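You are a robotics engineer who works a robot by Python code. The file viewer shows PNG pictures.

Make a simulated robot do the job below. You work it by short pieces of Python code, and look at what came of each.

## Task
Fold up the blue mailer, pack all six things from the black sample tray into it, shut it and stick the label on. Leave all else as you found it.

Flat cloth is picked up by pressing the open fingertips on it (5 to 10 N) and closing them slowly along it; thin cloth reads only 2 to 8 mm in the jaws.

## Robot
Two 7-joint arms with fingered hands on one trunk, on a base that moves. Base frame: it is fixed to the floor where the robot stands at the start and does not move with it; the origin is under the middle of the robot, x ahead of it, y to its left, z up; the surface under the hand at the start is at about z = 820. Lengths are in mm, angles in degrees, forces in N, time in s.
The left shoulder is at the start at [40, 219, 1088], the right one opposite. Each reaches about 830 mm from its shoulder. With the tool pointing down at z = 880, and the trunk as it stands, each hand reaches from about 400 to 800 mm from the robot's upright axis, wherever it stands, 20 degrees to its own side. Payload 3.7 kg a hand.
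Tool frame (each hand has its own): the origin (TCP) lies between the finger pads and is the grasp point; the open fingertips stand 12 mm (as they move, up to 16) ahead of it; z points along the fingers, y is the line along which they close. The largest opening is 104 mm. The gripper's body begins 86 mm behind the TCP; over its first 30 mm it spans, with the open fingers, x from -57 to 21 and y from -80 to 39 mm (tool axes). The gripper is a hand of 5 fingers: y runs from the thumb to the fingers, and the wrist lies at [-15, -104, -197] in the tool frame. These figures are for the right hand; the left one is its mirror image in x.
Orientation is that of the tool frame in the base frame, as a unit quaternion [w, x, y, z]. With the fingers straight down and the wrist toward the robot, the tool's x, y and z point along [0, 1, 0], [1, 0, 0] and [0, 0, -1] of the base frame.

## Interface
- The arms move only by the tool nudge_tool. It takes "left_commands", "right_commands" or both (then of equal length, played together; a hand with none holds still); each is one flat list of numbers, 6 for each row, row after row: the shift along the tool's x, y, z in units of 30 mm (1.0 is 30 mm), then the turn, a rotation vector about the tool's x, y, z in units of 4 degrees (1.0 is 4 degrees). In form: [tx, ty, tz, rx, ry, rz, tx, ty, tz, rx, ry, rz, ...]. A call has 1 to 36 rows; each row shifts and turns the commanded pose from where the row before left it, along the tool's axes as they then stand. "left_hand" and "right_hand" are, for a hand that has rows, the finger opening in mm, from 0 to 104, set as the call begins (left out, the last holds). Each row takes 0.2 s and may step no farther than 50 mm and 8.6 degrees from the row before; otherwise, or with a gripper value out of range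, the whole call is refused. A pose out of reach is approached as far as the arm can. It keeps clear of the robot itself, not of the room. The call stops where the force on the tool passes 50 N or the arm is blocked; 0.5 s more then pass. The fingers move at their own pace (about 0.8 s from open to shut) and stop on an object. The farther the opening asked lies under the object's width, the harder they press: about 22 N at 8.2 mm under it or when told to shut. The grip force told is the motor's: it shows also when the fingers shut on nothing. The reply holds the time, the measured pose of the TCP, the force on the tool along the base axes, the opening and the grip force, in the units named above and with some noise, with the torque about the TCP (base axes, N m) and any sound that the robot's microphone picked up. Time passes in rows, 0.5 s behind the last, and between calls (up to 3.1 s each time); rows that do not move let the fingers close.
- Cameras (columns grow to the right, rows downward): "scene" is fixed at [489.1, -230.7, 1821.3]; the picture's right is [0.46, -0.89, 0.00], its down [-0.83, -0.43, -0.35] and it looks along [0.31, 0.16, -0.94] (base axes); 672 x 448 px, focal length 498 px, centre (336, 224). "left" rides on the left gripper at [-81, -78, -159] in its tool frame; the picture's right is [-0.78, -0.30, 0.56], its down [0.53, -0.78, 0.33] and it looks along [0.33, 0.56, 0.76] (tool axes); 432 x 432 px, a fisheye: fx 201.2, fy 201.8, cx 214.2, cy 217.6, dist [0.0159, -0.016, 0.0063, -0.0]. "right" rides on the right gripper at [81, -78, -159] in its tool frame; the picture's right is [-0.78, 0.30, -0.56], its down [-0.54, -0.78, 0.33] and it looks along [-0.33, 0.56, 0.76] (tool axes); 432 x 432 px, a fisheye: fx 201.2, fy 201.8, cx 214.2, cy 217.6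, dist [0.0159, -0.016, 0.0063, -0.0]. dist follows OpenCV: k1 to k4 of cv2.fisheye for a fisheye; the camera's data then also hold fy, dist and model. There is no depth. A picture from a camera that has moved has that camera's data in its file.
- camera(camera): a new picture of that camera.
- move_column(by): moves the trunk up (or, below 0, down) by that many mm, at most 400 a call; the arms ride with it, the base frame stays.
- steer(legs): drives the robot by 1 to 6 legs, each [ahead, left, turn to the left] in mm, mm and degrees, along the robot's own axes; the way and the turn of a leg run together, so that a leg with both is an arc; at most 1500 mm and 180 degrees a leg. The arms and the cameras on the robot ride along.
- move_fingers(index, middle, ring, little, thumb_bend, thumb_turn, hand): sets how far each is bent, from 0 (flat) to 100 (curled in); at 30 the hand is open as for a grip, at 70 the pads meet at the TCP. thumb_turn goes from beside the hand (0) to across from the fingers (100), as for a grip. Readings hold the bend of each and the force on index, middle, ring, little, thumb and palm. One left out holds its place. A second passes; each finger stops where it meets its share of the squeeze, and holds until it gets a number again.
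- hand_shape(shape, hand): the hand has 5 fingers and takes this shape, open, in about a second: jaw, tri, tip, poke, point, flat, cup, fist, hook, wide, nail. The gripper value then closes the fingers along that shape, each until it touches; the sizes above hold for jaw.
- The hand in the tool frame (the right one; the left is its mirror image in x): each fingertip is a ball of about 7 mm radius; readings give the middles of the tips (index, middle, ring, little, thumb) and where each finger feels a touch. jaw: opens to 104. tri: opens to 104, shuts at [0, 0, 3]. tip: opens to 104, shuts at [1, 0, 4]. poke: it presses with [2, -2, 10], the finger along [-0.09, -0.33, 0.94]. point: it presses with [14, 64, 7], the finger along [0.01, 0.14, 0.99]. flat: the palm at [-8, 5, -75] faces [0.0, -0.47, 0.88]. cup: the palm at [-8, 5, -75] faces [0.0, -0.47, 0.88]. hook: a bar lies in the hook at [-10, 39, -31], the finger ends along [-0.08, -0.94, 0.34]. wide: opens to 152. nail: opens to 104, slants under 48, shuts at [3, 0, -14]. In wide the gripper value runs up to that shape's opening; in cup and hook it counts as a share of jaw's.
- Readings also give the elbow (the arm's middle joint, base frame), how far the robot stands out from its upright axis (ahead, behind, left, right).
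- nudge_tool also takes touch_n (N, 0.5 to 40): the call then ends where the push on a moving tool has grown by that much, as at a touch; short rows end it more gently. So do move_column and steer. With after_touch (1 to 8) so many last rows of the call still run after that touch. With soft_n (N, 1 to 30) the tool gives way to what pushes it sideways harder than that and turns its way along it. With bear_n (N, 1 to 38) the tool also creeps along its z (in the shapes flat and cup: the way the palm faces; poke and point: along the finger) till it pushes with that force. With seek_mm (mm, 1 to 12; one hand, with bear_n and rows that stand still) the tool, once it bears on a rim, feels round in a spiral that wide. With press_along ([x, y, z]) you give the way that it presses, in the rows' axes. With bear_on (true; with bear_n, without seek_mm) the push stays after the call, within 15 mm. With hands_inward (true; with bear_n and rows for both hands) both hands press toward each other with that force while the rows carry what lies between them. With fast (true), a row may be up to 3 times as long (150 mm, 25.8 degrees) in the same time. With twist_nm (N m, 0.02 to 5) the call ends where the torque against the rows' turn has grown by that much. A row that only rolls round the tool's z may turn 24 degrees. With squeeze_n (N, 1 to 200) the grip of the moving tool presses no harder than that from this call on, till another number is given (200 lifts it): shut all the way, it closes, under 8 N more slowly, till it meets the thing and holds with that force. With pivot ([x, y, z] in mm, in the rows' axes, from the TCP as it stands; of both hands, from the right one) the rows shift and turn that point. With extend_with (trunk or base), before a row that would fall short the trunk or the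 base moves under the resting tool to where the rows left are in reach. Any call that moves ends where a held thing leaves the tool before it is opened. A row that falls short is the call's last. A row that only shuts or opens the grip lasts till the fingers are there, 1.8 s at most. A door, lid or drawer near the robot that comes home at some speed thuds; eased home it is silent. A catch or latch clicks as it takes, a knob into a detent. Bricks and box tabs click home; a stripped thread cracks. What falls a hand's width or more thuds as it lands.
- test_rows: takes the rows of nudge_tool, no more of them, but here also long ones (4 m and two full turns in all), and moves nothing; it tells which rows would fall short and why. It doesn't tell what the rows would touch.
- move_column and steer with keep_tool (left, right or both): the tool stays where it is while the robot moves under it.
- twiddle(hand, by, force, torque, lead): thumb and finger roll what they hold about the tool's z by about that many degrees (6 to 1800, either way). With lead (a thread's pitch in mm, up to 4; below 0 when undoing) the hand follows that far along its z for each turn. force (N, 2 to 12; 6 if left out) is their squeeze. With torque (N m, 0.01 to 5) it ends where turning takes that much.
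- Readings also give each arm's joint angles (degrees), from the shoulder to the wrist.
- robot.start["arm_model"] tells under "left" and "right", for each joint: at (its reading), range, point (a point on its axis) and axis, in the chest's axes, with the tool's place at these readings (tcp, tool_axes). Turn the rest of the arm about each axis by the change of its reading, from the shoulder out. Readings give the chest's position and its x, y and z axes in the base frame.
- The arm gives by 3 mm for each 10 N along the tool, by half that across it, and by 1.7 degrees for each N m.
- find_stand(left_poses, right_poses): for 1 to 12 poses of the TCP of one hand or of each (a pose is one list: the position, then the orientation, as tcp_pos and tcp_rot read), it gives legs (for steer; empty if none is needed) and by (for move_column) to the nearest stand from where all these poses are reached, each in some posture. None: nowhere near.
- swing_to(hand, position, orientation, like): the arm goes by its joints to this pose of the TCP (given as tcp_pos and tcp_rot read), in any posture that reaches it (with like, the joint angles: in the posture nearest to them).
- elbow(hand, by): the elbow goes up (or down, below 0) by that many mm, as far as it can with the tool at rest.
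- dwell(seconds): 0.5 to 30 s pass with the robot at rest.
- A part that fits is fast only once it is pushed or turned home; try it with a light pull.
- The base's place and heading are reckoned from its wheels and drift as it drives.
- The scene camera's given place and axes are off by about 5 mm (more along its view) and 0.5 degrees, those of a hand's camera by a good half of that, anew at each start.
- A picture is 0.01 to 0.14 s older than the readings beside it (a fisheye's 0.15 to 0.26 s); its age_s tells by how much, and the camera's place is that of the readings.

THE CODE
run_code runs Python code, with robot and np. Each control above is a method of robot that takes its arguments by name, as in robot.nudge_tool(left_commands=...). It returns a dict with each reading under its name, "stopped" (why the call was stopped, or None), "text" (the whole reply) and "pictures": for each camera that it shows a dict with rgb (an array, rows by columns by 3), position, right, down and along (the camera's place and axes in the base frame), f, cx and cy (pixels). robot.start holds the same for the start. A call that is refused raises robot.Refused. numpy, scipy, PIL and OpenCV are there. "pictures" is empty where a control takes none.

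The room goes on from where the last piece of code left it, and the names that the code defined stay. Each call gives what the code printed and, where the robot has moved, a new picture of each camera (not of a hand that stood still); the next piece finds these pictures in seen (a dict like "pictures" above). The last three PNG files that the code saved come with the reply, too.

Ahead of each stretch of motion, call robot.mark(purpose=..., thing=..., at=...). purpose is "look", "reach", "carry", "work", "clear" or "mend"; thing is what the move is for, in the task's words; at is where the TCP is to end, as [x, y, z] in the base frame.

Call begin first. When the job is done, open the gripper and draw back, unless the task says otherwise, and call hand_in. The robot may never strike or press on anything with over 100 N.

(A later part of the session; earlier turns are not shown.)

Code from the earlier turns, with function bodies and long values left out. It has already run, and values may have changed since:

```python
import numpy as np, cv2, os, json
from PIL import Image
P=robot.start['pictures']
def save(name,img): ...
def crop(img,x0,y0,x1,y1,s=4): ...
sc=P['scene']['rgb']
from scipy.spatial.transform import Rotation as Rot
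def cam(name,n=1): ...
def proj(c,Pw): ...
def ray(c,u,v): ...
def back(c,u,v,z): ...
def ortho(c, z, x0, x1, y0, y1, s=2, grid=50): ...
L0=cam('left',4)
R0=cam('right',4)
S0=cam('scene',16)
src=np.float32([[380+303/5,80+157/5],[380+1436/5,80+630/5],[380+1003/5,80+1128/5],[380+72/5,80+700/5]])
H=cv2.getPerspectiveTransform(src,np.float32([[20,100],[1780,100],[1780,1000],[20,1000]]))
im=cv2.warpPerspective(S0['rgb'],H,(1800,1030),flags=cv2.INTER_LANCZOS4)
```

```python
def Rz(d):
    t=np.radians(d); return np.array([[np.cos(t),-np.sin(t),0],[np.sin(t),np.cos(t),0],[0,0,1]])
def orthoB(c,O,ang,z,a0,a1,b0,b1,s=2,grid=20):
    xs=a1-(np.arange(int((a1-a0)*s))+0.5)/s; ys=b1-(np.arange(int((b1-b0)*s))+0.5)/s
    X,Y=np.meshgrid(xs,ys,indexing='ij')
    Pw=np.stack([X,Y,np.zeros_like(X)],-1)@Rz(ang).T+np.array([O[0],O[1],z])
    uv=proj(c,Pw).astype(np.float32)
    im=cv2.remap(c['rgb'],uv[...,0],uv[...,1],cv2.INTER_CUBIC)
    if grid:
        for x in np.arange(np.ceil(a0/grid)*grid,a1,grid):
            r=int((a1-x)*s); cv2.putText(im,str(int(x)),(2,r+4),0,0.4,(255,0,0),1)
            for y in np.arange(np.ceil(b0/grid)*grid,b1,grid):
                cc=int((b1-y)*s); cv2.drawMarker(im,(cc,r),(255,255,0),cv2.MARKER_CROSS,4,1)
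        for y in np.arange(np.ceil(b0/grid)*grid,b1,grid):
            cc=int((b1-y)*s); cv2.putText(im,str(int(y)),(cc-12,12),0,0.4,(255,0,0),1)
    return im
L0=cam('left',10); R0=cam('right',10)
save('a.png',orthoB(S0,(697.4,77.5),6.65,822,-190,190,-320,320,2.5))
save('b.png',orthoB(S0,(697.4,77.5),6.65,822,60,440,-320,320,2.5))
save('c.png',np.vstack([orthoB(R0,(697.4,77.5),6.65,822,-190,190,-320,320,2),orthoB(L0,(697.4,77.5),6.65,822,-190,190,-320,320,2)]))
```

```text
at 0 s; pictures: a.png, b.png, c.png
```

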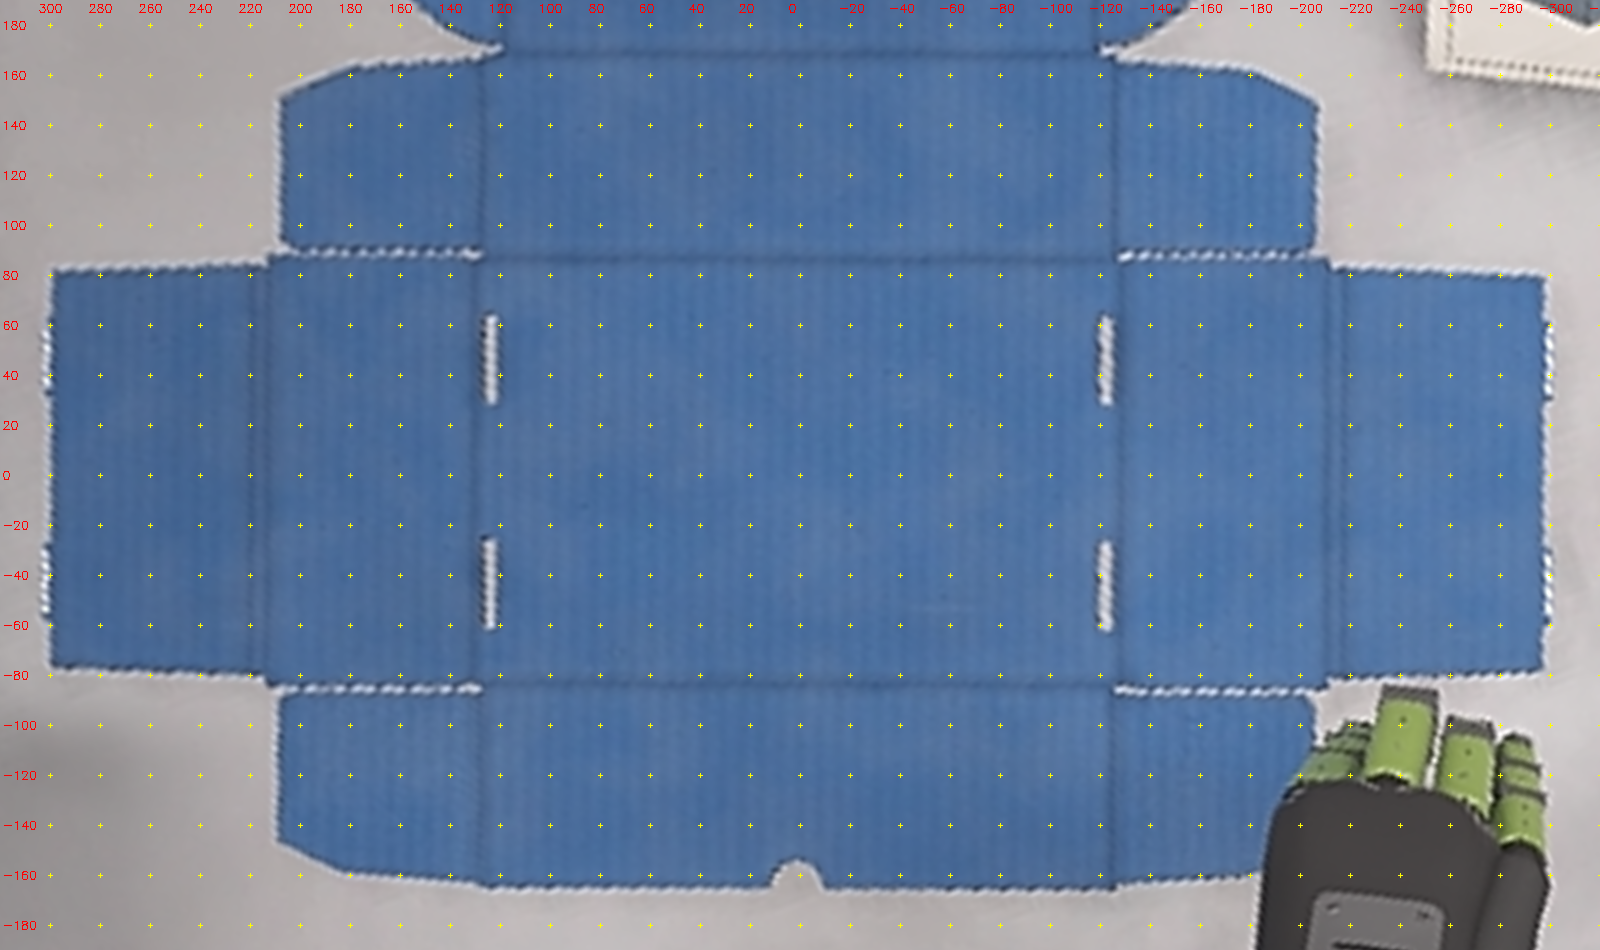

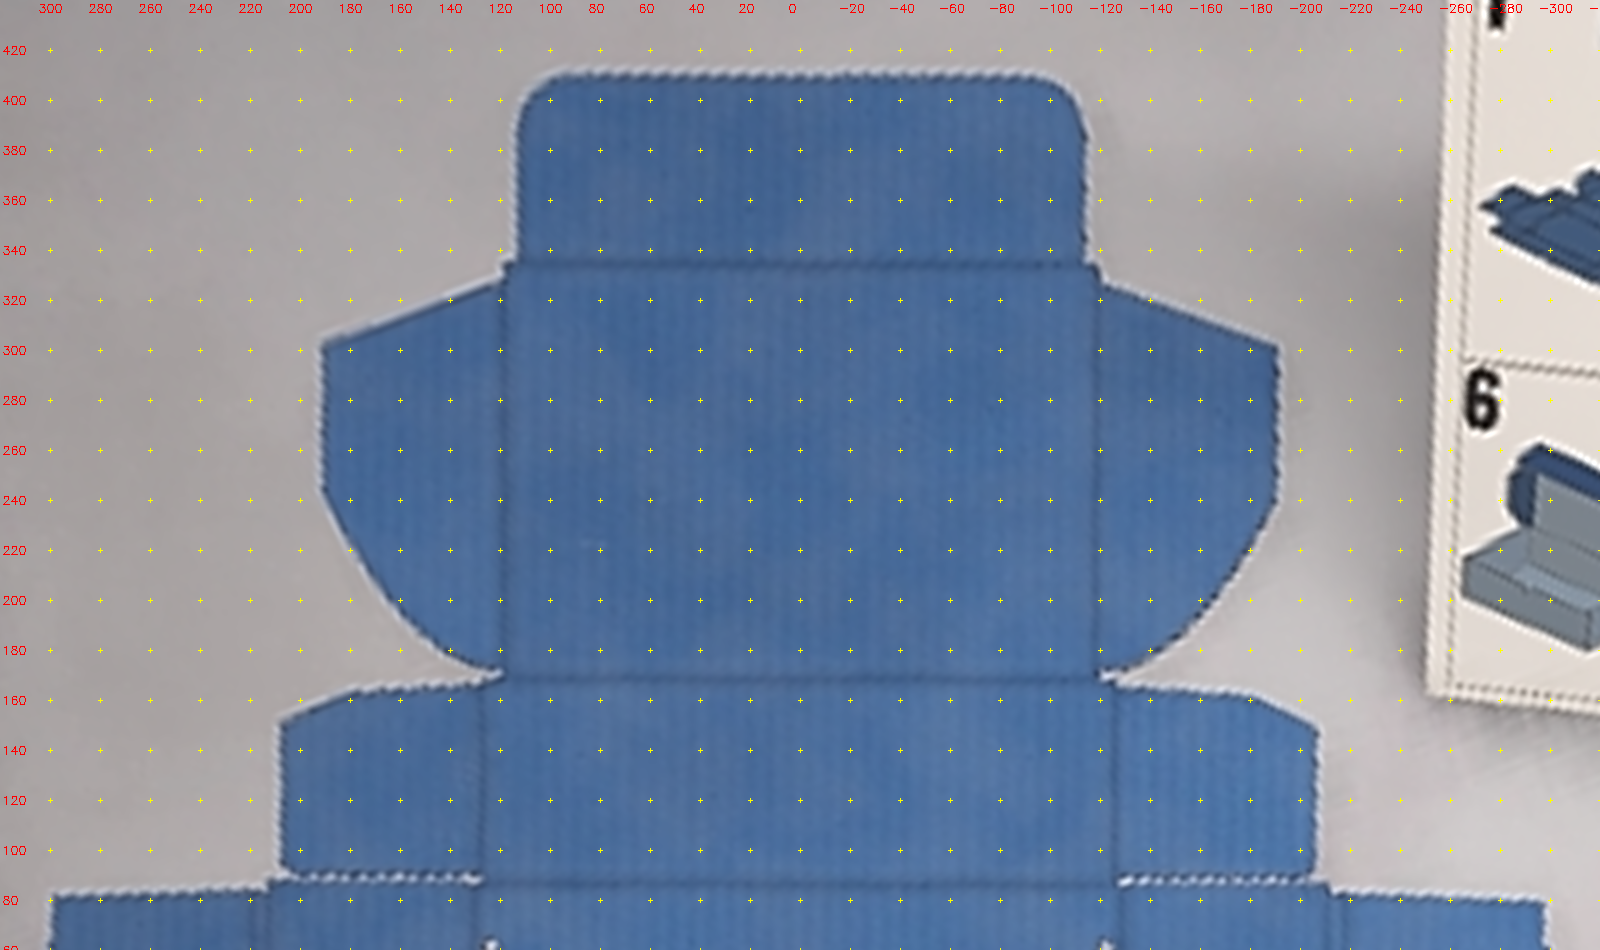

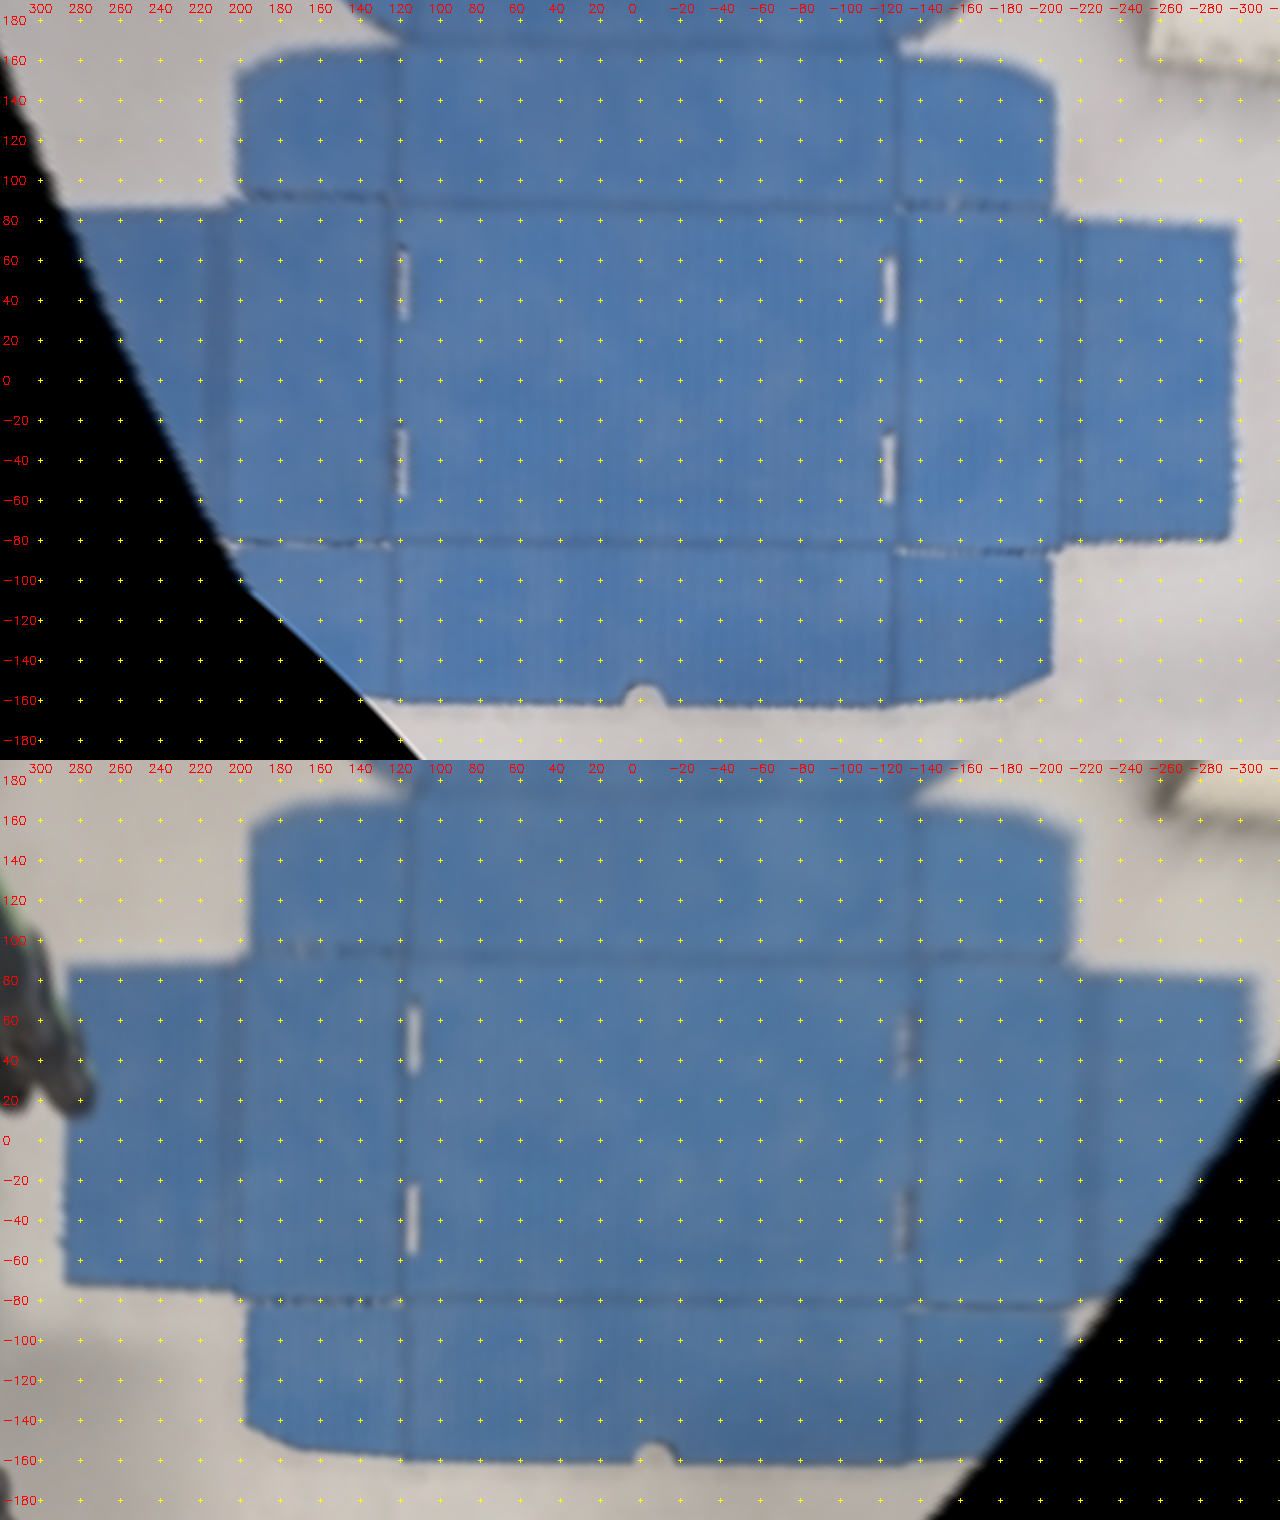

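```python
from scipy.optimize import least_squares
from scipy.ndimage import map_coordinates, gaussian_filter
def mir(p,sa=1,sb=1): return [(a*sa,b*sb) for a,b in p]
FA,FB=85.3,129.
PAN={}  # name: (parent, hinge point, hinge direction (fold up = +), polygon) in flat box coords
PAN['floor']=(None,None,None,[(FA,FB),(FA,-FB),(-FA,-FB),(-FA,FB)])
PAN['front']=('floor',(-FA,0),(0,1),[(-FA,126.5),(-166.3,126.5),(-166.3,10.5),(-159,7.4),(-155.8,0),(-159,-7.4),(-166.3,-10.5),(-166.3,-126.5),(-FA,-126.5)])
PAN['back']=('floor',(FA,0),(0,-1),[(FA,126.5),(167.5,126.5),(167.5,-126.5),(FA,-126.5)])
ear=[(88,126.5),(89,207),(149,207),(161,181),(165,126.5)]
for nm,sb in (('L',1),('R',-1)):
    PAN['earF'+nm]=('front',(0,126.5*sb),(sb,0),mir(ear,-1,sb))
    PAN['earB'+nm]=('back',(0,126.5*sb),(sb,0),mir(ear,1,sb))
    PAN['out'+nm]=('floor',(0,FB*sb),(sb,0),mir([(FA,FB),(FA,212),(-FA,212),(-FA,FB)],1,sb))
    PAN['top'+nm]=('out'+nm,(0,212*sb),(sb,0),mir([(83,212),(83,218),(-83,218),(-83,212)],1,sb))
    PAN['in'+nm]=('top'+nm,(0,218*sb),(sb,0),mir([(82.5,218),(79,299),(60,299),(59,301.5),(31,301.5),(30,299),(-30,299),(-31,301.5),(-59,301.5),(-60,299),(-79,299),(-82.5,218)],1,sb))
PAN['lid']=('back',(167.5,0),(0,-1),[(167.5,118.5),(333,118.5),(333,-118.5),(167.5,-118.5)])
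for nm,sb in (('L',1),('R',-1)):
    PAN['wing'+nm]=('lid',(0,118.5*sb),(sb,0),mir([(170,118.5),(172,129),(181,144),(198,162),(219,178),(242,191.5),(300.5,191.5),(326,118.5)],1,sb))
PAN['tuck']=('lid',(333,0),(0,-1),[(333,114),(388,113),(402,107),(409,92),(409,-92),(402,-107),(388,-113),(333,-114)])
def panelT(ang):
    T={}
    for k,(par,hp,hd,poly) in PAN.items():
        if par is None: T[k]=np.eye(4); continue
        R=Rot.from_rotvec(np.radians(ang.get(k,0))*np.array([hd[0],hd[1],0.])).as_matrix(); p=np.array([hp[0],hp[1],0.])
        M=np.eye(4); M[:3,:3]=R; M[:3,3]=p-R@p; T[k]=T[par]@M
    return T
def boxpts(B,k,pts,T=None):
    T=T or panelT(B['ang']); pts=np.array(pts,float).reshape(-1,2)
    q=np.c_[pts,np.zeros(len(pts)),np.ones(len(pts))]@T[k].T
    return (q[:,:3]*B['s'])@Rz(B['yaw']).T+np.array([B['x'],B['y'],B['z']])
CAL={'scene':np.zeros(6),'left':np.zeros(6),'right':np.zeros(6)}
def fix(c,e):
    c=dict(c); A=np.array([c['right'],c['down'],c['along']],float).T
    U,_,Vt=np.linalg.svd(A); A=U@Vt
    c['position']=np.array(c['position'])+A@e[:3]; A=A@Rot.from_rotvec(np.radians(e[3:6])).as_matrix()
    c['right'],c['down'],c['along']=A.T; return c
def overlay(c,B,s=2,roi=None,names=None):
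    im=c['rgb']; x0,y0,x1,y1=roi or (0,0,im.shape[1],im.shape[0]); im=crop(im,x0,y0,x1,y1,s); T=panelT(B['ang'])
    for k,v in PAN.items():
        if names and k not in names: continue
        poly=np.array(v[3]+[v[3][0]]); pp=np.vstack([np.linspace(poly[i],poly[i+1],8) for i in range(len(poly)-1)])
        W=boxpts(B,k,pp,T); uv=(proj(c,W)-[x0,y0]+0.5)*s-0.5
        if np.abs(uv).max()<1e4: cv2.polylines(im,[np.int32(np.round(uv*16))],False,(255,255,0),1,cv2.LINE_AA,4)
    return im
B={'x':699.,'y':74.,'z':822.,'yaw':6.6,'s':1.0,'ang':{}}
# outline edge samples
edges=[('front',(-166.3,120),(-166.3,16)),('front',(-166.3,-16),(-166.3,-120)),('tuck',(409,85),(409,-85))]
for nm,sb in (('L',1),('R',-1)):
    for k,p,q in [('earF'+nm,(-95,207),(-143,207)),('earB'+nm,(95,207),(143,207)),('in'+nm,(82.2,225),(79.3,292)),('in'+nm,(-82.2,225),(-79.3,292)),('in'+nm,(25,299),(-25,299)),('wing'+nm,(248,191.5),(295,191.5)),('wing'+nm,(303,184.3),(323,127)),('tuck',(340,113.9),(382,113.1))]:
        edges.append((k,(p[0],p[1]*sb),(q[0],q[1]*sb)))
def blueness(c):
    f=c['rgb'].astype(np.float32); return (f[...,2]-f[...,0])
def findedges(c,B,edges,R=6,n=7):
    bl=blueness(c); out=[]; T=panelT(B['ang'])
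    for k,p,q in edges:
        for t in np.linspace(0,1,n):
            m=np.array(p)*(1-t)+np.array(q)*t; d=(np.array(q)-np.array(p)); d=d/np.linalg.norm(d)
            uv=proj(c,boxpts(B,k,[m,m+d],T)); tn=uv[1]-uv[0]; tn/=np.linalg.norm(tn); nr=np.array([-tn[1],tn[0]])
            if not(8<uv[0,0]<bl.shape[1]-8 and 8<uv[0,1]<bl.shape[0]-8): continue
            ss=np.arange(-R,R+.01,.25); pr=np.mean([map_coordinates(bl,(uv[0]+tn*o+ss[:,None]*nr)[:,::-1].T,order=1) for o in (-1,0,1)],0)
            lum=map_coordinates(c['rgb'].mean(2),(uv[0]+ss[:,None]*nr)[:,::-1].T,order=1)
            lo,hi=sorted([pr[:4].mean(),pr[-4:].mean()])
            if hi-lo<40 or lum.min()<60: continue
            mid=(lo+hi)/2; i=np.where(np.diff(np.sign(pr-mid))!=0)[0]
            if len(i)!=1: continue
            i=i[0]; s0=ss[i]+.25*(mid-pr[i])/(pr[i+1]-pr[i])
            out.append((k,m,uv[0]+s0*nr,nr))
    return out
cams={'scene':S0,'left':L0,'right':R0}
x=np.r_[B['x'],B['y'],B['z'],B['yaw'],1.,np.zeros(18),np.zeros(3)]
def unpack(x): return dict(x=x[0],y=x[1],z=x[2],yaw=x[3],s=x[4],ang={}),{k:x[5+6*i:11+6*i] for i,k in enumerate(cams)}
for it in range(3):
    Bq,C=unpack(x); obs={k:findedges(fix(cams[k],C[k]),Bq,edges) for k in cams}
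    def res(x):
        Bq,C=unpack(x); T=panelT({}); r=[]
        for k in cams:
            c=fix(cams[k],C[k]); W=boxpts(Bq,'floor',[o[1] for o in obs[k]],T); uv=proj(c,W)
            r+=list(np.sum((uv-np.array([o[2] for o in obs[k]]))*np.array([o[3] for o in obs[k]]),1)/0.6)
            sg=np.array([3,3,6,.3,.3,.3]) if k=='scene' else np.array([2,2,3,.2,.2,.2])
            r+=list(C[k]/sg)
        r.append((x[2]-822)/5); r+=list(x[-3:])
        return np.array(r)
    so=least_squares(res,x,loss='soft_l1'); x=so.x
    print({k:len(v) for k,v in obs.items()},so.cost,np.round(x,2))
B,C=unpack(x); CAL={k:v.copy() for k,v in C.items()}
print(np.sqrt(np.diag(np.linalg.inv(so.jac.T@so.jac)))[:5],B)
save('a.png',overlay(fix(S0,CAL['scene']),B,4,(100,70,420,360)))
save('b.png',np.hstack([overlay(fix(L0,CAL['left']),B,3,(180,30,432,260)),overlay(fix(R0,CAL['right']),B,3,(0,40,252,270))]))
```

```text
{'scene': 130, 'left': 110, 'right': 109} 23.254360217903283 [ 6.9853e+02  7.2360e+01  8.2437e+02  6.2400e+00  9.8000e-01  2.4700e+00
  2.7800e+00  1.4140e+01 -3.0000e-02  2.0000e-02  1.9000e-01 -1.1800e+00
  1.3400e+00  1.6600e+00 -1.6000e-01  1.8000e-01 -3.0000e-02  1.1800e+00
 -2.7000e-01 -5.8000e-01 -6.0000e-02  1.6000e-01 -1.7000e-01  0.0000e+00
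  0.0000e+00  0.0000e+00]
{'scene': 130, 'left': 110, 'right': 110} 25.49794253840012 [ 6.9814e+02  7.2160e+01  8.2463e+02  6.2300e+00  9.8000e-01  2.9100e+00
  3.0700e+00  1.5530e+01 -4.0000e-02 -1.0000e-02  2.0000e-01 -1.4300e+00
  1.2400e+00  1.5400e+00 -2.0000e-01  2.3000e-01 -4.0000e-02  1.0100e+00
 -1.8000e-01 -4.5000e-01 -6.0000e-02  1.5000e-01 -1.7000e-01  0.0000e+00
  0.0000e+00  0.0000e+00]
{'scene': 130, 'left': 111, 'right': 110} 26.498442337688836 [ 6.9813e+02  7.2160e+01  8.2467e+02  6.2300e+00  9.8000e-01  2.9200e+00
  3.0500e+00  1.5550e+01 -3.0000e-02 -1.0000e-02  2.0000e-01 -1.4000e+00
  1.2700e+00  1.5500e+00 -1.9000e-01  2.3000e-01 -3.0000e-02  1.0200e+00
 -2.0000e-01 -4.5000e-01 -6.0000e-02  1.5000e-01 -1.7000e-01  0.0000e+00
  0.0000e+00  0.0000e+00]
[2.81650281 1.94444277 3.5893014  0.16128986 0.00828858] {'x': np.float64(698.133906453667), 'y': np.float64(72.16068002517238), 'z': np.float64(824.6724319492273), 'yaw': np.float64(6.233231991425188), 's': np.float64(0.9800501979975293), 'ang': {}}
at 0 s; pictures: a.png, b.png
```

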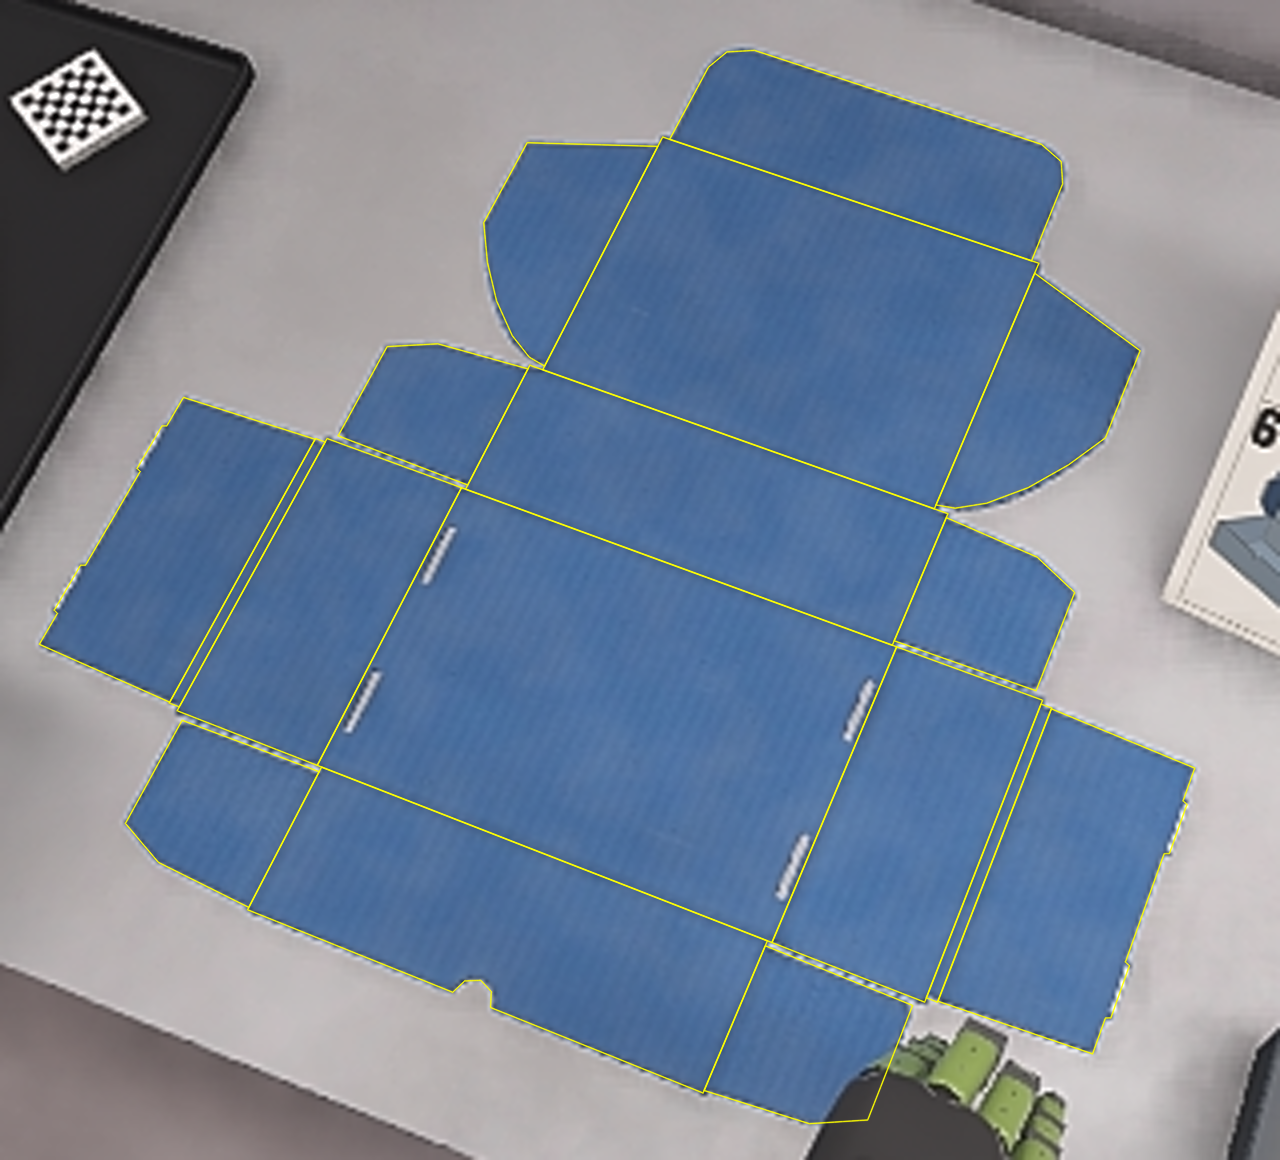

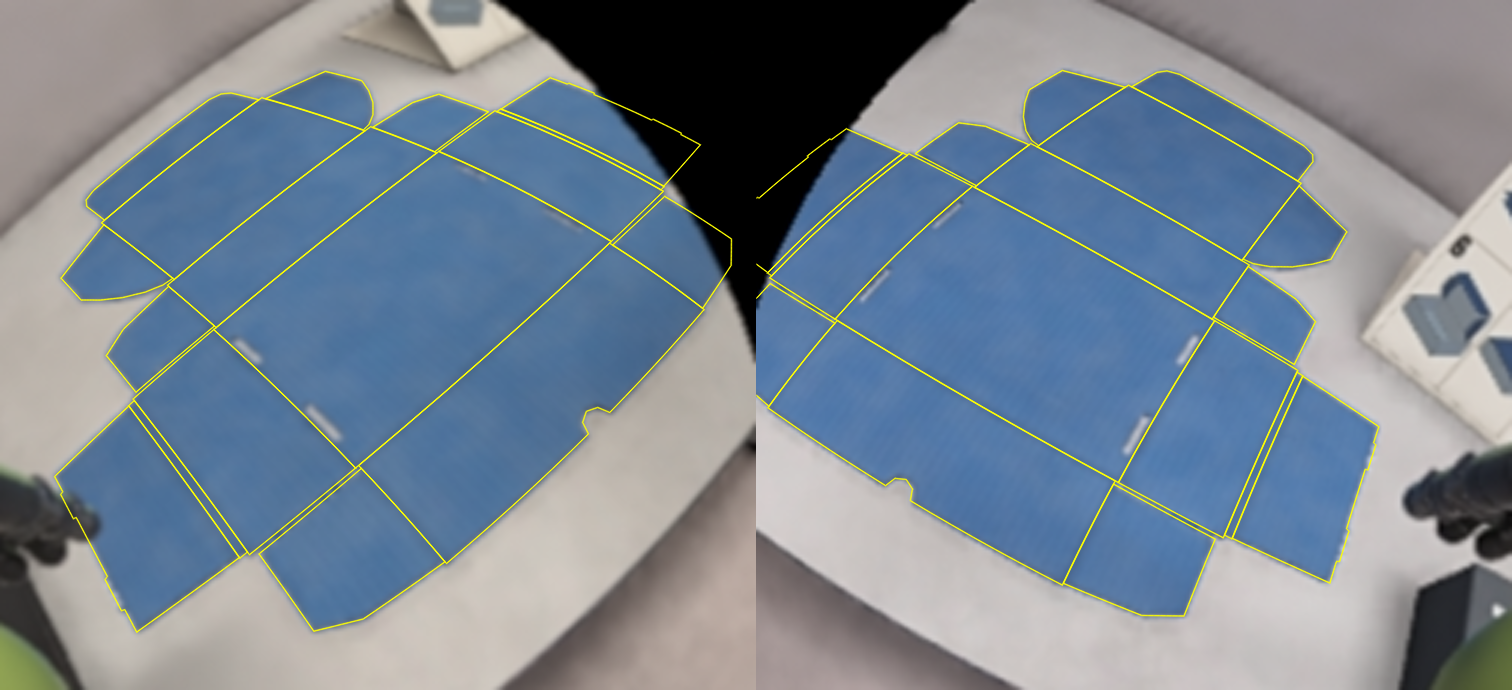

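```python
ST={k:v for k,v in robot.start.items() if k!='pictures'}
def q2R(q): return Rot.from_quat([q[1],q[2],q[3],q[0]]).as_matrix()
def R2q(R): q=Rot.from_matrix(R).as_quat(); return [float(q[3]),float(q[0]),float(q[1]),float(q[2])]
def pose(h): return np.array(ST[h+'_tcp_pos'],float),q2R(ST[h+'_tcp_rot'])
def upd(r,show=('left','right')):
    for k,v in r.items():
        if k!='pictures': ST[k]=v
    lines=[l for l in r['text'].split('\n') if not l.startswith(('left_','right_','chest','stands','trunk','robot x','clock'))]
    print('t',r.get('clock'),'stopped:',r['stopped'],'|',' / '.join(lines))
    for h in show:
        print(' ',h,'pos',r[h+'_tcp_pos'],'F',r[h+'_wrist_force'],'M',r[h+'_moment'],'w',r[h+'_grip_width'],'ff',r[h+'_finger forces'],'gf',r[h+'_finger_force'])
    return r
AM=robot.start['arm_model']
def fk(h,q):
    m=AM[h]; R=np.eye(3); t=np.zeros(3); pts=[]
    for i in range(7):
        ax=np.array(m['axis'][i]); ax=ax/np.linalg.norm(ax); p=np.array(m['point'][i])
        pts.append(R@p+t)
        Ri=Rot.from_rotvec(ax*np.radians(q[i]-m['at'][i])).as_matrix()
        t=R@(p-Ri@p)+t; R=R@Ri
    return R@np.array(m['tcp'])+t, R@np.array(m['tool_axes']).T, pts
def ik(h,p,R,q0,chest=None):
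    cp,cR=chest or (np.array(ST['chest position']),np.array(ST['chest axes']).T)
    pl=cR.T@(p-cp); Rl=cR.T@R; rg=np.array(AM[h]['range']); q0=np.clip(q0,rg[:,0]+2.1,rg[:,1]-2.1)
    def f(q):
        a,b,_=fk(h,q); return np.r_[a-pl,200*Rot.from_matrix(b.T@Rl).as_rotvec(),0.02*(q-q0)]
    s=least_squares(f,q0,bounds=(rg[:,0]+2,rg[:,1]-2),max_nfev=60); r=f(s.x)
    return s.x,np.linalg.norm(r[:3]),np.degrees(np.linalg.norm(r[3:6])/200)
RD=np.array([[0,1,0],[1,0,0],[0,0,-1.]]).T
def ori(yaw=0,pitch=0,roll=0):
    # yaw: heading of tool y about the vertical; pitch>0: tool z leans toward tool y (finger side up); roll>0: tool z leans toward tool +x
    return Rz(yaw)@RD@Rot.from_euler('x',-pitch,degrees=True).as_matrix()@Rot.from_euler('y',roll,degrees=True).as_matrix()
def torows(p0,R0,poses):
    out=[]
    for p,R in poses:
        out+=list(R0.T@(p-p0)/30)+list(np.degrees(Rot.from_matrix(R0.T@R).as_rotvec())/4); p0,R0=p,R
    return [float(v) for v in out]
print(np.round(ori(0,30),2))
r=upd(robot.mark(purpose='reach',thing='front wall of the blue mailer',at=[535,-20,835])) if False else robot.mark(purpose='reach',thing='front wall of the blue mailer',at=[535,-20,835])
r=upd(robot.hand_shape(shape='nail',hand='right'))
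print(r['text'])
c=cam('right',6); save('a.png',crop(c['rgb'],130,130,400,400,4))
```

```text
[[ 0.    0.87  0.5 ]
 [ 1.    0.    0.  ]
 [ 0.    0.5  -0.87]]
t 0.9 stopped: None | 
  left pos [499.5, 300.7, 978.2] F [-0.4, -0.5, 0.7] M [0.04, 0.01, 0.02] w 103.6 ff [0.1, 0.0, 0.0, 0.0, 0.1, 0.0] gf 0.1
  right pos [531.2, -183.0, 1040.5] F [0.4, 0.3, -0.5] M [0.0, 0.01, 0.01] w 103.4 ff [0.0, 0.0, 0.1, 0.0, 0.0, 0.0] gf 0.1
clock: 0.9
left_tcp_pos: [499.5, 300.7, 978.2]
left_tcp_rot: [0.0, 0.707, 0.707, -0.001]
left_wrist_force: [-0.4, -0.5, 0.7]
left_moment: [0.04, 0.01, 0.02]
left_grip_width: 103.6
left_finger_force: 0.1
left_shape: jaw
left_bend: [30.0, 30.0, 30.0, 30.0, 30.0, 97.0]
left_finger forces: [0.1, 0.0, 0.0, 0.0, 0.1, 0.0]
left_fingertips: [[-6.1, 58.3, 2.4], [10.9, 58.6, 4.0], [27.3, 60.5, -0.2], [43.3, 57.6, -18.4], [0.3, -59.2, 1.7]]
left_joint angles: [58.3, 53.4, -29.2, 111.5, 57.3, -99.2, 34.9]
left_elbow: [218.5, 467.2, 999.7]
right_tcp_pos: [531.2, -183.0, 1040.5]
right_tcp_rot: [0.0, 0.707, 0.708, -0.001]
right_wrist_force: [0.4, 0.3, -0.5]
right_moment: [0.0, 0.01, 0.01]
right_grip_width: 103.4
right_finger_force: 0.1
right_shape: nail
right_bend: [31.0, 90.0, 92.0, 92.0, 30.0, 97.0]
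right_finger forces: [0.0, 0.0, 0.1, 0.0, 0.0, 0.0]
right_fingertips: [[0.4, 57.4, 3.5], [-8.9, -3.5, -42.5], [-25.0, -8.1, -49.8], [-36.3, -8.6, -55.3], [0.2, -59.4, 2.1]]
right_joint angles: [82.8, 37.9, -50.3, 102.5, -121.7, 104.1, -131.6]
right_elbow: [300.5, -403.8, 1065.7]
trunk travel left (down, up): [-325.0, 146.0]
robot x, y, heading: [1.6, -1.4, -0.0]
stands out: [598.0, 386.0, 548.0, 480.0]
chest position: [2.1, 0.0, 1087.1]
chest axes: [[1.0, 0.0, -0.0019], [0.0, 1.0, -0.0005], [0.0019, 0.0005, 1.0]]
at 1 s; pictures: scene, a.png
```

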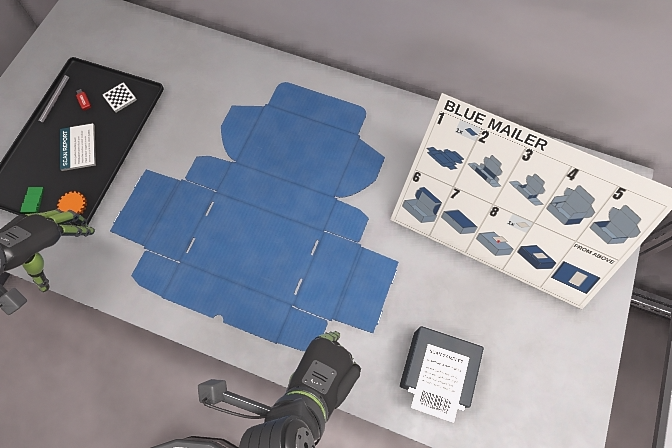

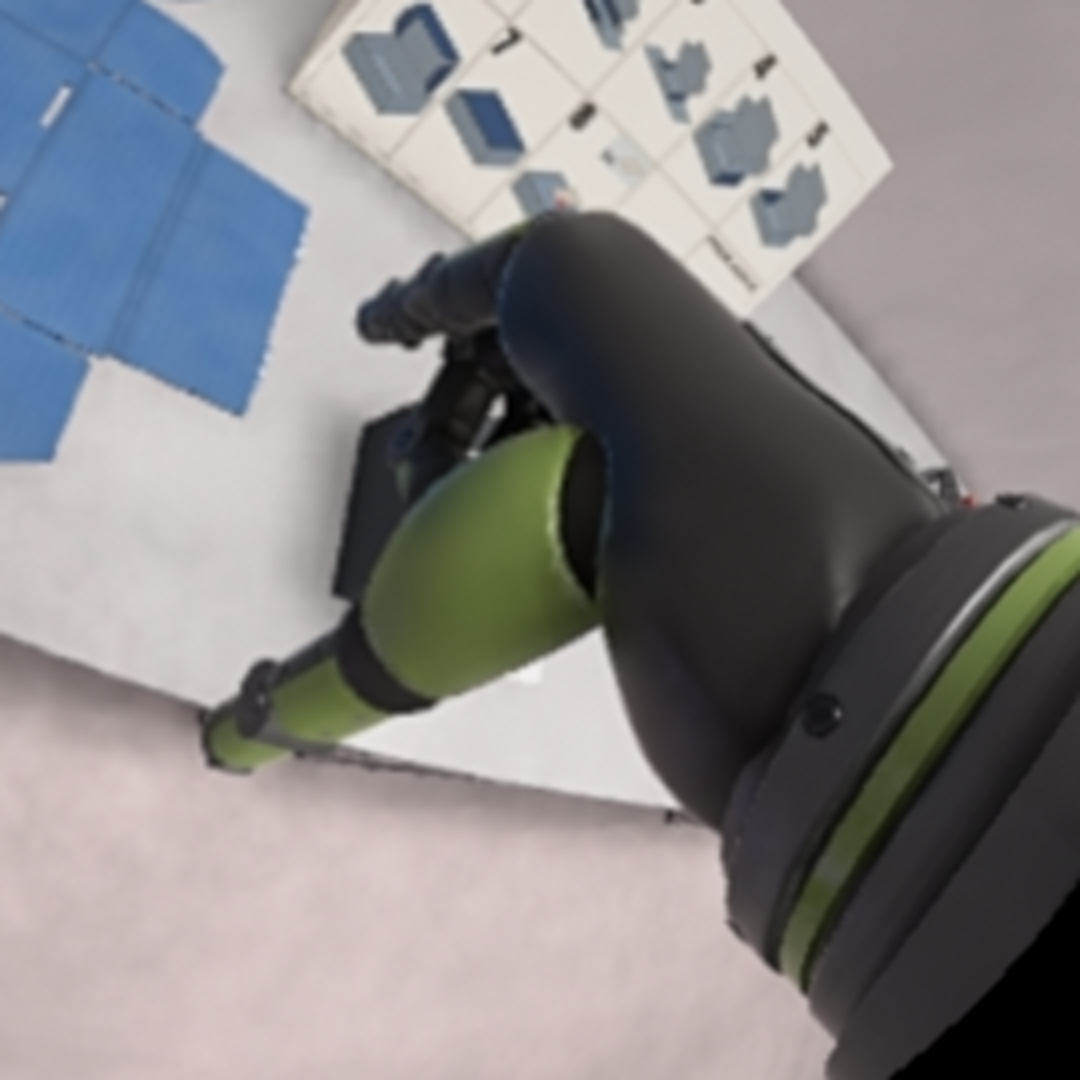

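```python
from scipy.interpolate import PchipInterpolator
from scipy.spatial.transform import Slerp
def W(a,b,h=0): return Rz(B['yaw'])@np.array([a,b,h],float)+np.array([B['x'],B['y'],B['z']])
def toB(p): return Rz(-B['yaw'])@(np.array(p,float)-np.array([B['x'],B['y'],B['z']]))
def oB(yaw=0,pitch=0,roll=0): return ori(yaw+B['yaw'],pitch,roll)
def path(start,wps,step=36,ang=6.5,n=None,ease=True):
    K=[start]+list(wps); Pp=np.array([k[0] for k in K]); Rs=Rot.from_matrix(np.array([k[1] for k in K]))
    d=[max(np.linalg.norm(Pp[i+1]-Pp[i])/step,np.degrees((Rs[i].inv()*Rs[i+1]).magnitude())/ang,1e-3) for i in range(len(K)-1)]
    s=np.r_[0,np.cumsum(d)]; N=n or max(1,int(np.ceil(s[-1]+(1 if ease else 0))))
    w=np.ones(N)
    if ease and N>=4: w[0]=.6; w[-1]=.45
    u=np.minimum(np.cumsum(w)/w.sum()*s[-1],s[-1])
    if len(K)>2:
        from scipy.interpolate import CubicHermiteSpline
        dv=PchipInterpolator(s,Pp).derivative()(s); dv[0]=(Pp[1]-Pp[0])/d[0]; dv[-1]=(Pp[-1]-Pp[-2])/d[-1]
        f=CubicHermiteSpline(s,Pp,dv)(u)
    else: f=Pp[0]+(Pp[1]-Pp[0])*(u/s[-1])[:,None]
    return list(zip(f,Slerp(s,Rs)(u).as_matrix()))
CMD={}
def cur(h,meas=False):
    return pose(h) if meas or h not in CMD else CMD[h]
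def plan(L=None,R=None,step=36,ang=6.5,raw=False,ease=True,n=None):
    pl={h:w for h,w in (('left',L),('right',R)) if w is not None}
    if not raw:
        N=n or max(len(path(cur(h),w,step,ang,None,ease)) for h,w in pl.items())
        pl={h:path(cur(h),w,step,ang,N,ease) for h,w in pl.items()}
    return pl
def test(L=None,R=None,**k):
    pl=plan(L,R,**k); r=robot.test_rows(**{h+'_commands':torows(*cur(h),p) for h,p in pl.items()}); print(len(list(pl.values())[0]),'rows:',r['text']); return r
LOG=[]
def go(L=None,R=None,step=36,ang=6.5,raw=False,ease=True,n=None,lw=None,rw=None,**kw):
    pl=plan(L,R,step,ang,raw,ease,n); a={h+'_commands':torows(*cur(h),p) for h,p in pl.items()}
    if lw is not None: a['left_hand']=lw
    if rw is not None: a['right_hand']=rw
    r=robot.nudge_tool(**a,**kw); upd(r,show=tuple(pl))
    for h,p in pl.items():
        pm,Rm=pose(h); e=pm-p[-1][0]; ea=np.degrees(Rot.from_matrix(Rm.T@p[-1][1]).magnitude())
        print('  ',h,'rows',len(p),'box',np.round(toB(pm),1),'err',np.round(e,1),round(ea,1))
        if r['stopped'] or 'bear_n' in kw or 'soft_n' in kw or np.linalg.norm(e)>8: CMD.pop(h,None)
        else: CMD[h]=p[-1]
    LOG.append(r); return r
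def tips(h):
    p,R=pose(h); return np.array(ST[h+'_fingertips'])@R.T+p
def at(pt,R,off): return (np.array(pt,float)-R@np.array(off,float),R)
def mark(p,t,a): robot.mark(purpose=p,thing=t,at=[float(round(v,1)) for v in a])
def look(n=3,which=('scene','left','right')): return {k:fix(cam(k,n),CAL[k]) for k in which}
Lh=(W(0,70,35),oB(-40,10)); Rh=at(W(-180,-55,35),oB(0,25),[0,-27,-8])
test(L=[Lh,(W(0,70,8),Lh[1])],R=[Rh])
for h,p in (('left',Lh),('right',Rh)): print(np.round(ik(h,*p,np.array(ST[h+'_joint angles']))[0]),ik(h,*p,np.array(ST[h+'_joint angles']))[1:])
```

```text
10 rows: every row is in reach
left fingertips at the last pose, as now bent (base frame): [[734.0, 105.0, 842.0], [745.0, 118.0, 841.0], [754.0, 132.0, 845.0], [758.0, 148.0, 863.0], [642.0, 174.0, 822.0]]
right fingertips at the last pose, as now bent (base frame): [[605.0, 6.0, 886.0], [531.0, -11.0, 901.0], [526.0, -27.0, 906.0], [524.0, -39.0, 911.0], [499.0, -5.0, 838.0]]
[ 63.  21. -40.  60.  57. -61. -14.] (np.float64(0.01687300922200705), np.float64(0.004280644387311298))
[  85.   22. -101.  107. -162.   76.  -85.] (np.float64(0.017904051818338533), np.float64(0.014759184927273036))
at 1 s; pictures: scene
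```

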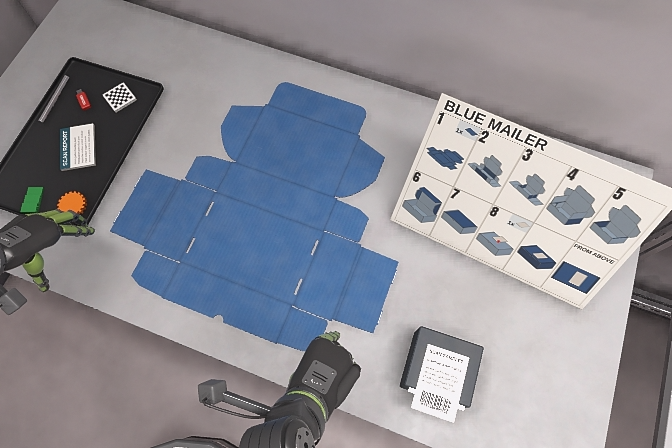

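```python
mark('reach','front wall of the blue mailer',Rh[0])
r=go(L=[Lh],R=[Rh],lw=12,rw=40)
print(ST['right_fingertips'],ST['left_fingertips'],ST['right_bend'])
print(np.round([toB(t) for t in tips('right')],1)); print(np.round([toB(t) for t in tips('left')],1))
V=look(6)
save('a.png',np.hstack([overlay(V['left'],B,2),overlay(V['right'],B,2)]))
save('b.png',crop(V['right']['rgb'],150,170,330,350,6))
save('c.png',crop(V['scene']['rgb'],130,180,370,420,5))
```

```text
t 3.9 stopped: None | left joints allow a turn about the tool's z of: [40.0, -110.0] / right joints allow a turn about the tool's z of: [320.0, -70.0]
  left pos [689.3, 141.2, 862.7] F [-0.4, -0.1, -0.2] M [0.0, 0.0, 0.01] w 10.6 ff [0.1, 0.1, 0.1, 0.1, 0.0, 0.1] gf 0.1
  right pos [552.0, 0.5, 864.4] F [0.6, -0.9, 0.5] M [0.0, 0.0, -0.04] w 40.6 ff [0.0, 0.1, 0.0, 0.0, 0.0, 0.1] gf 0.1
   left rows 9 box [-1.3 69.6 38. ] err [-1.2 -0.5  3. ] 0.1
   right rows 9 box [-153.1  -55.4   39.7] err [-0.9 -0.5  0.6] 0.3
[[1.5, 27.3, -12.5], [-9.1, -4.2, -47.6], [-24.3, -7.3, -55.1], [-37.3, -8.0, -62.0], [1.9, -27.8, -13.9]] [[-6.4, 12.9, 3.8], [10.8, 13.2, 3.5], [27.0, 14.3, -0.4], [42.2, 15.1, -11.5], [-0.5, -13.7, 2.8]] [64.0, 93.0, 95.0, 96.0, 43.0, 100.0]
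[[-133.6  -54.    62.6]
 [-177.   -64.5   81. ]
 [-183.1  -79.7   86.5]
 [-186.7  -92.7   92.4]
 [-184.1  -53.4   40.6]]
[[  4.9  56.1  36.5]
 [ 16.1  69.1  36.9]
 [ 26.8  81.3  41. ]
 [ 35.6  93.7  52. ]
 [-11.6  77.6  32.9]]
at 4 s; pictures: scene, right, left, a.png, b.png, c.png
```

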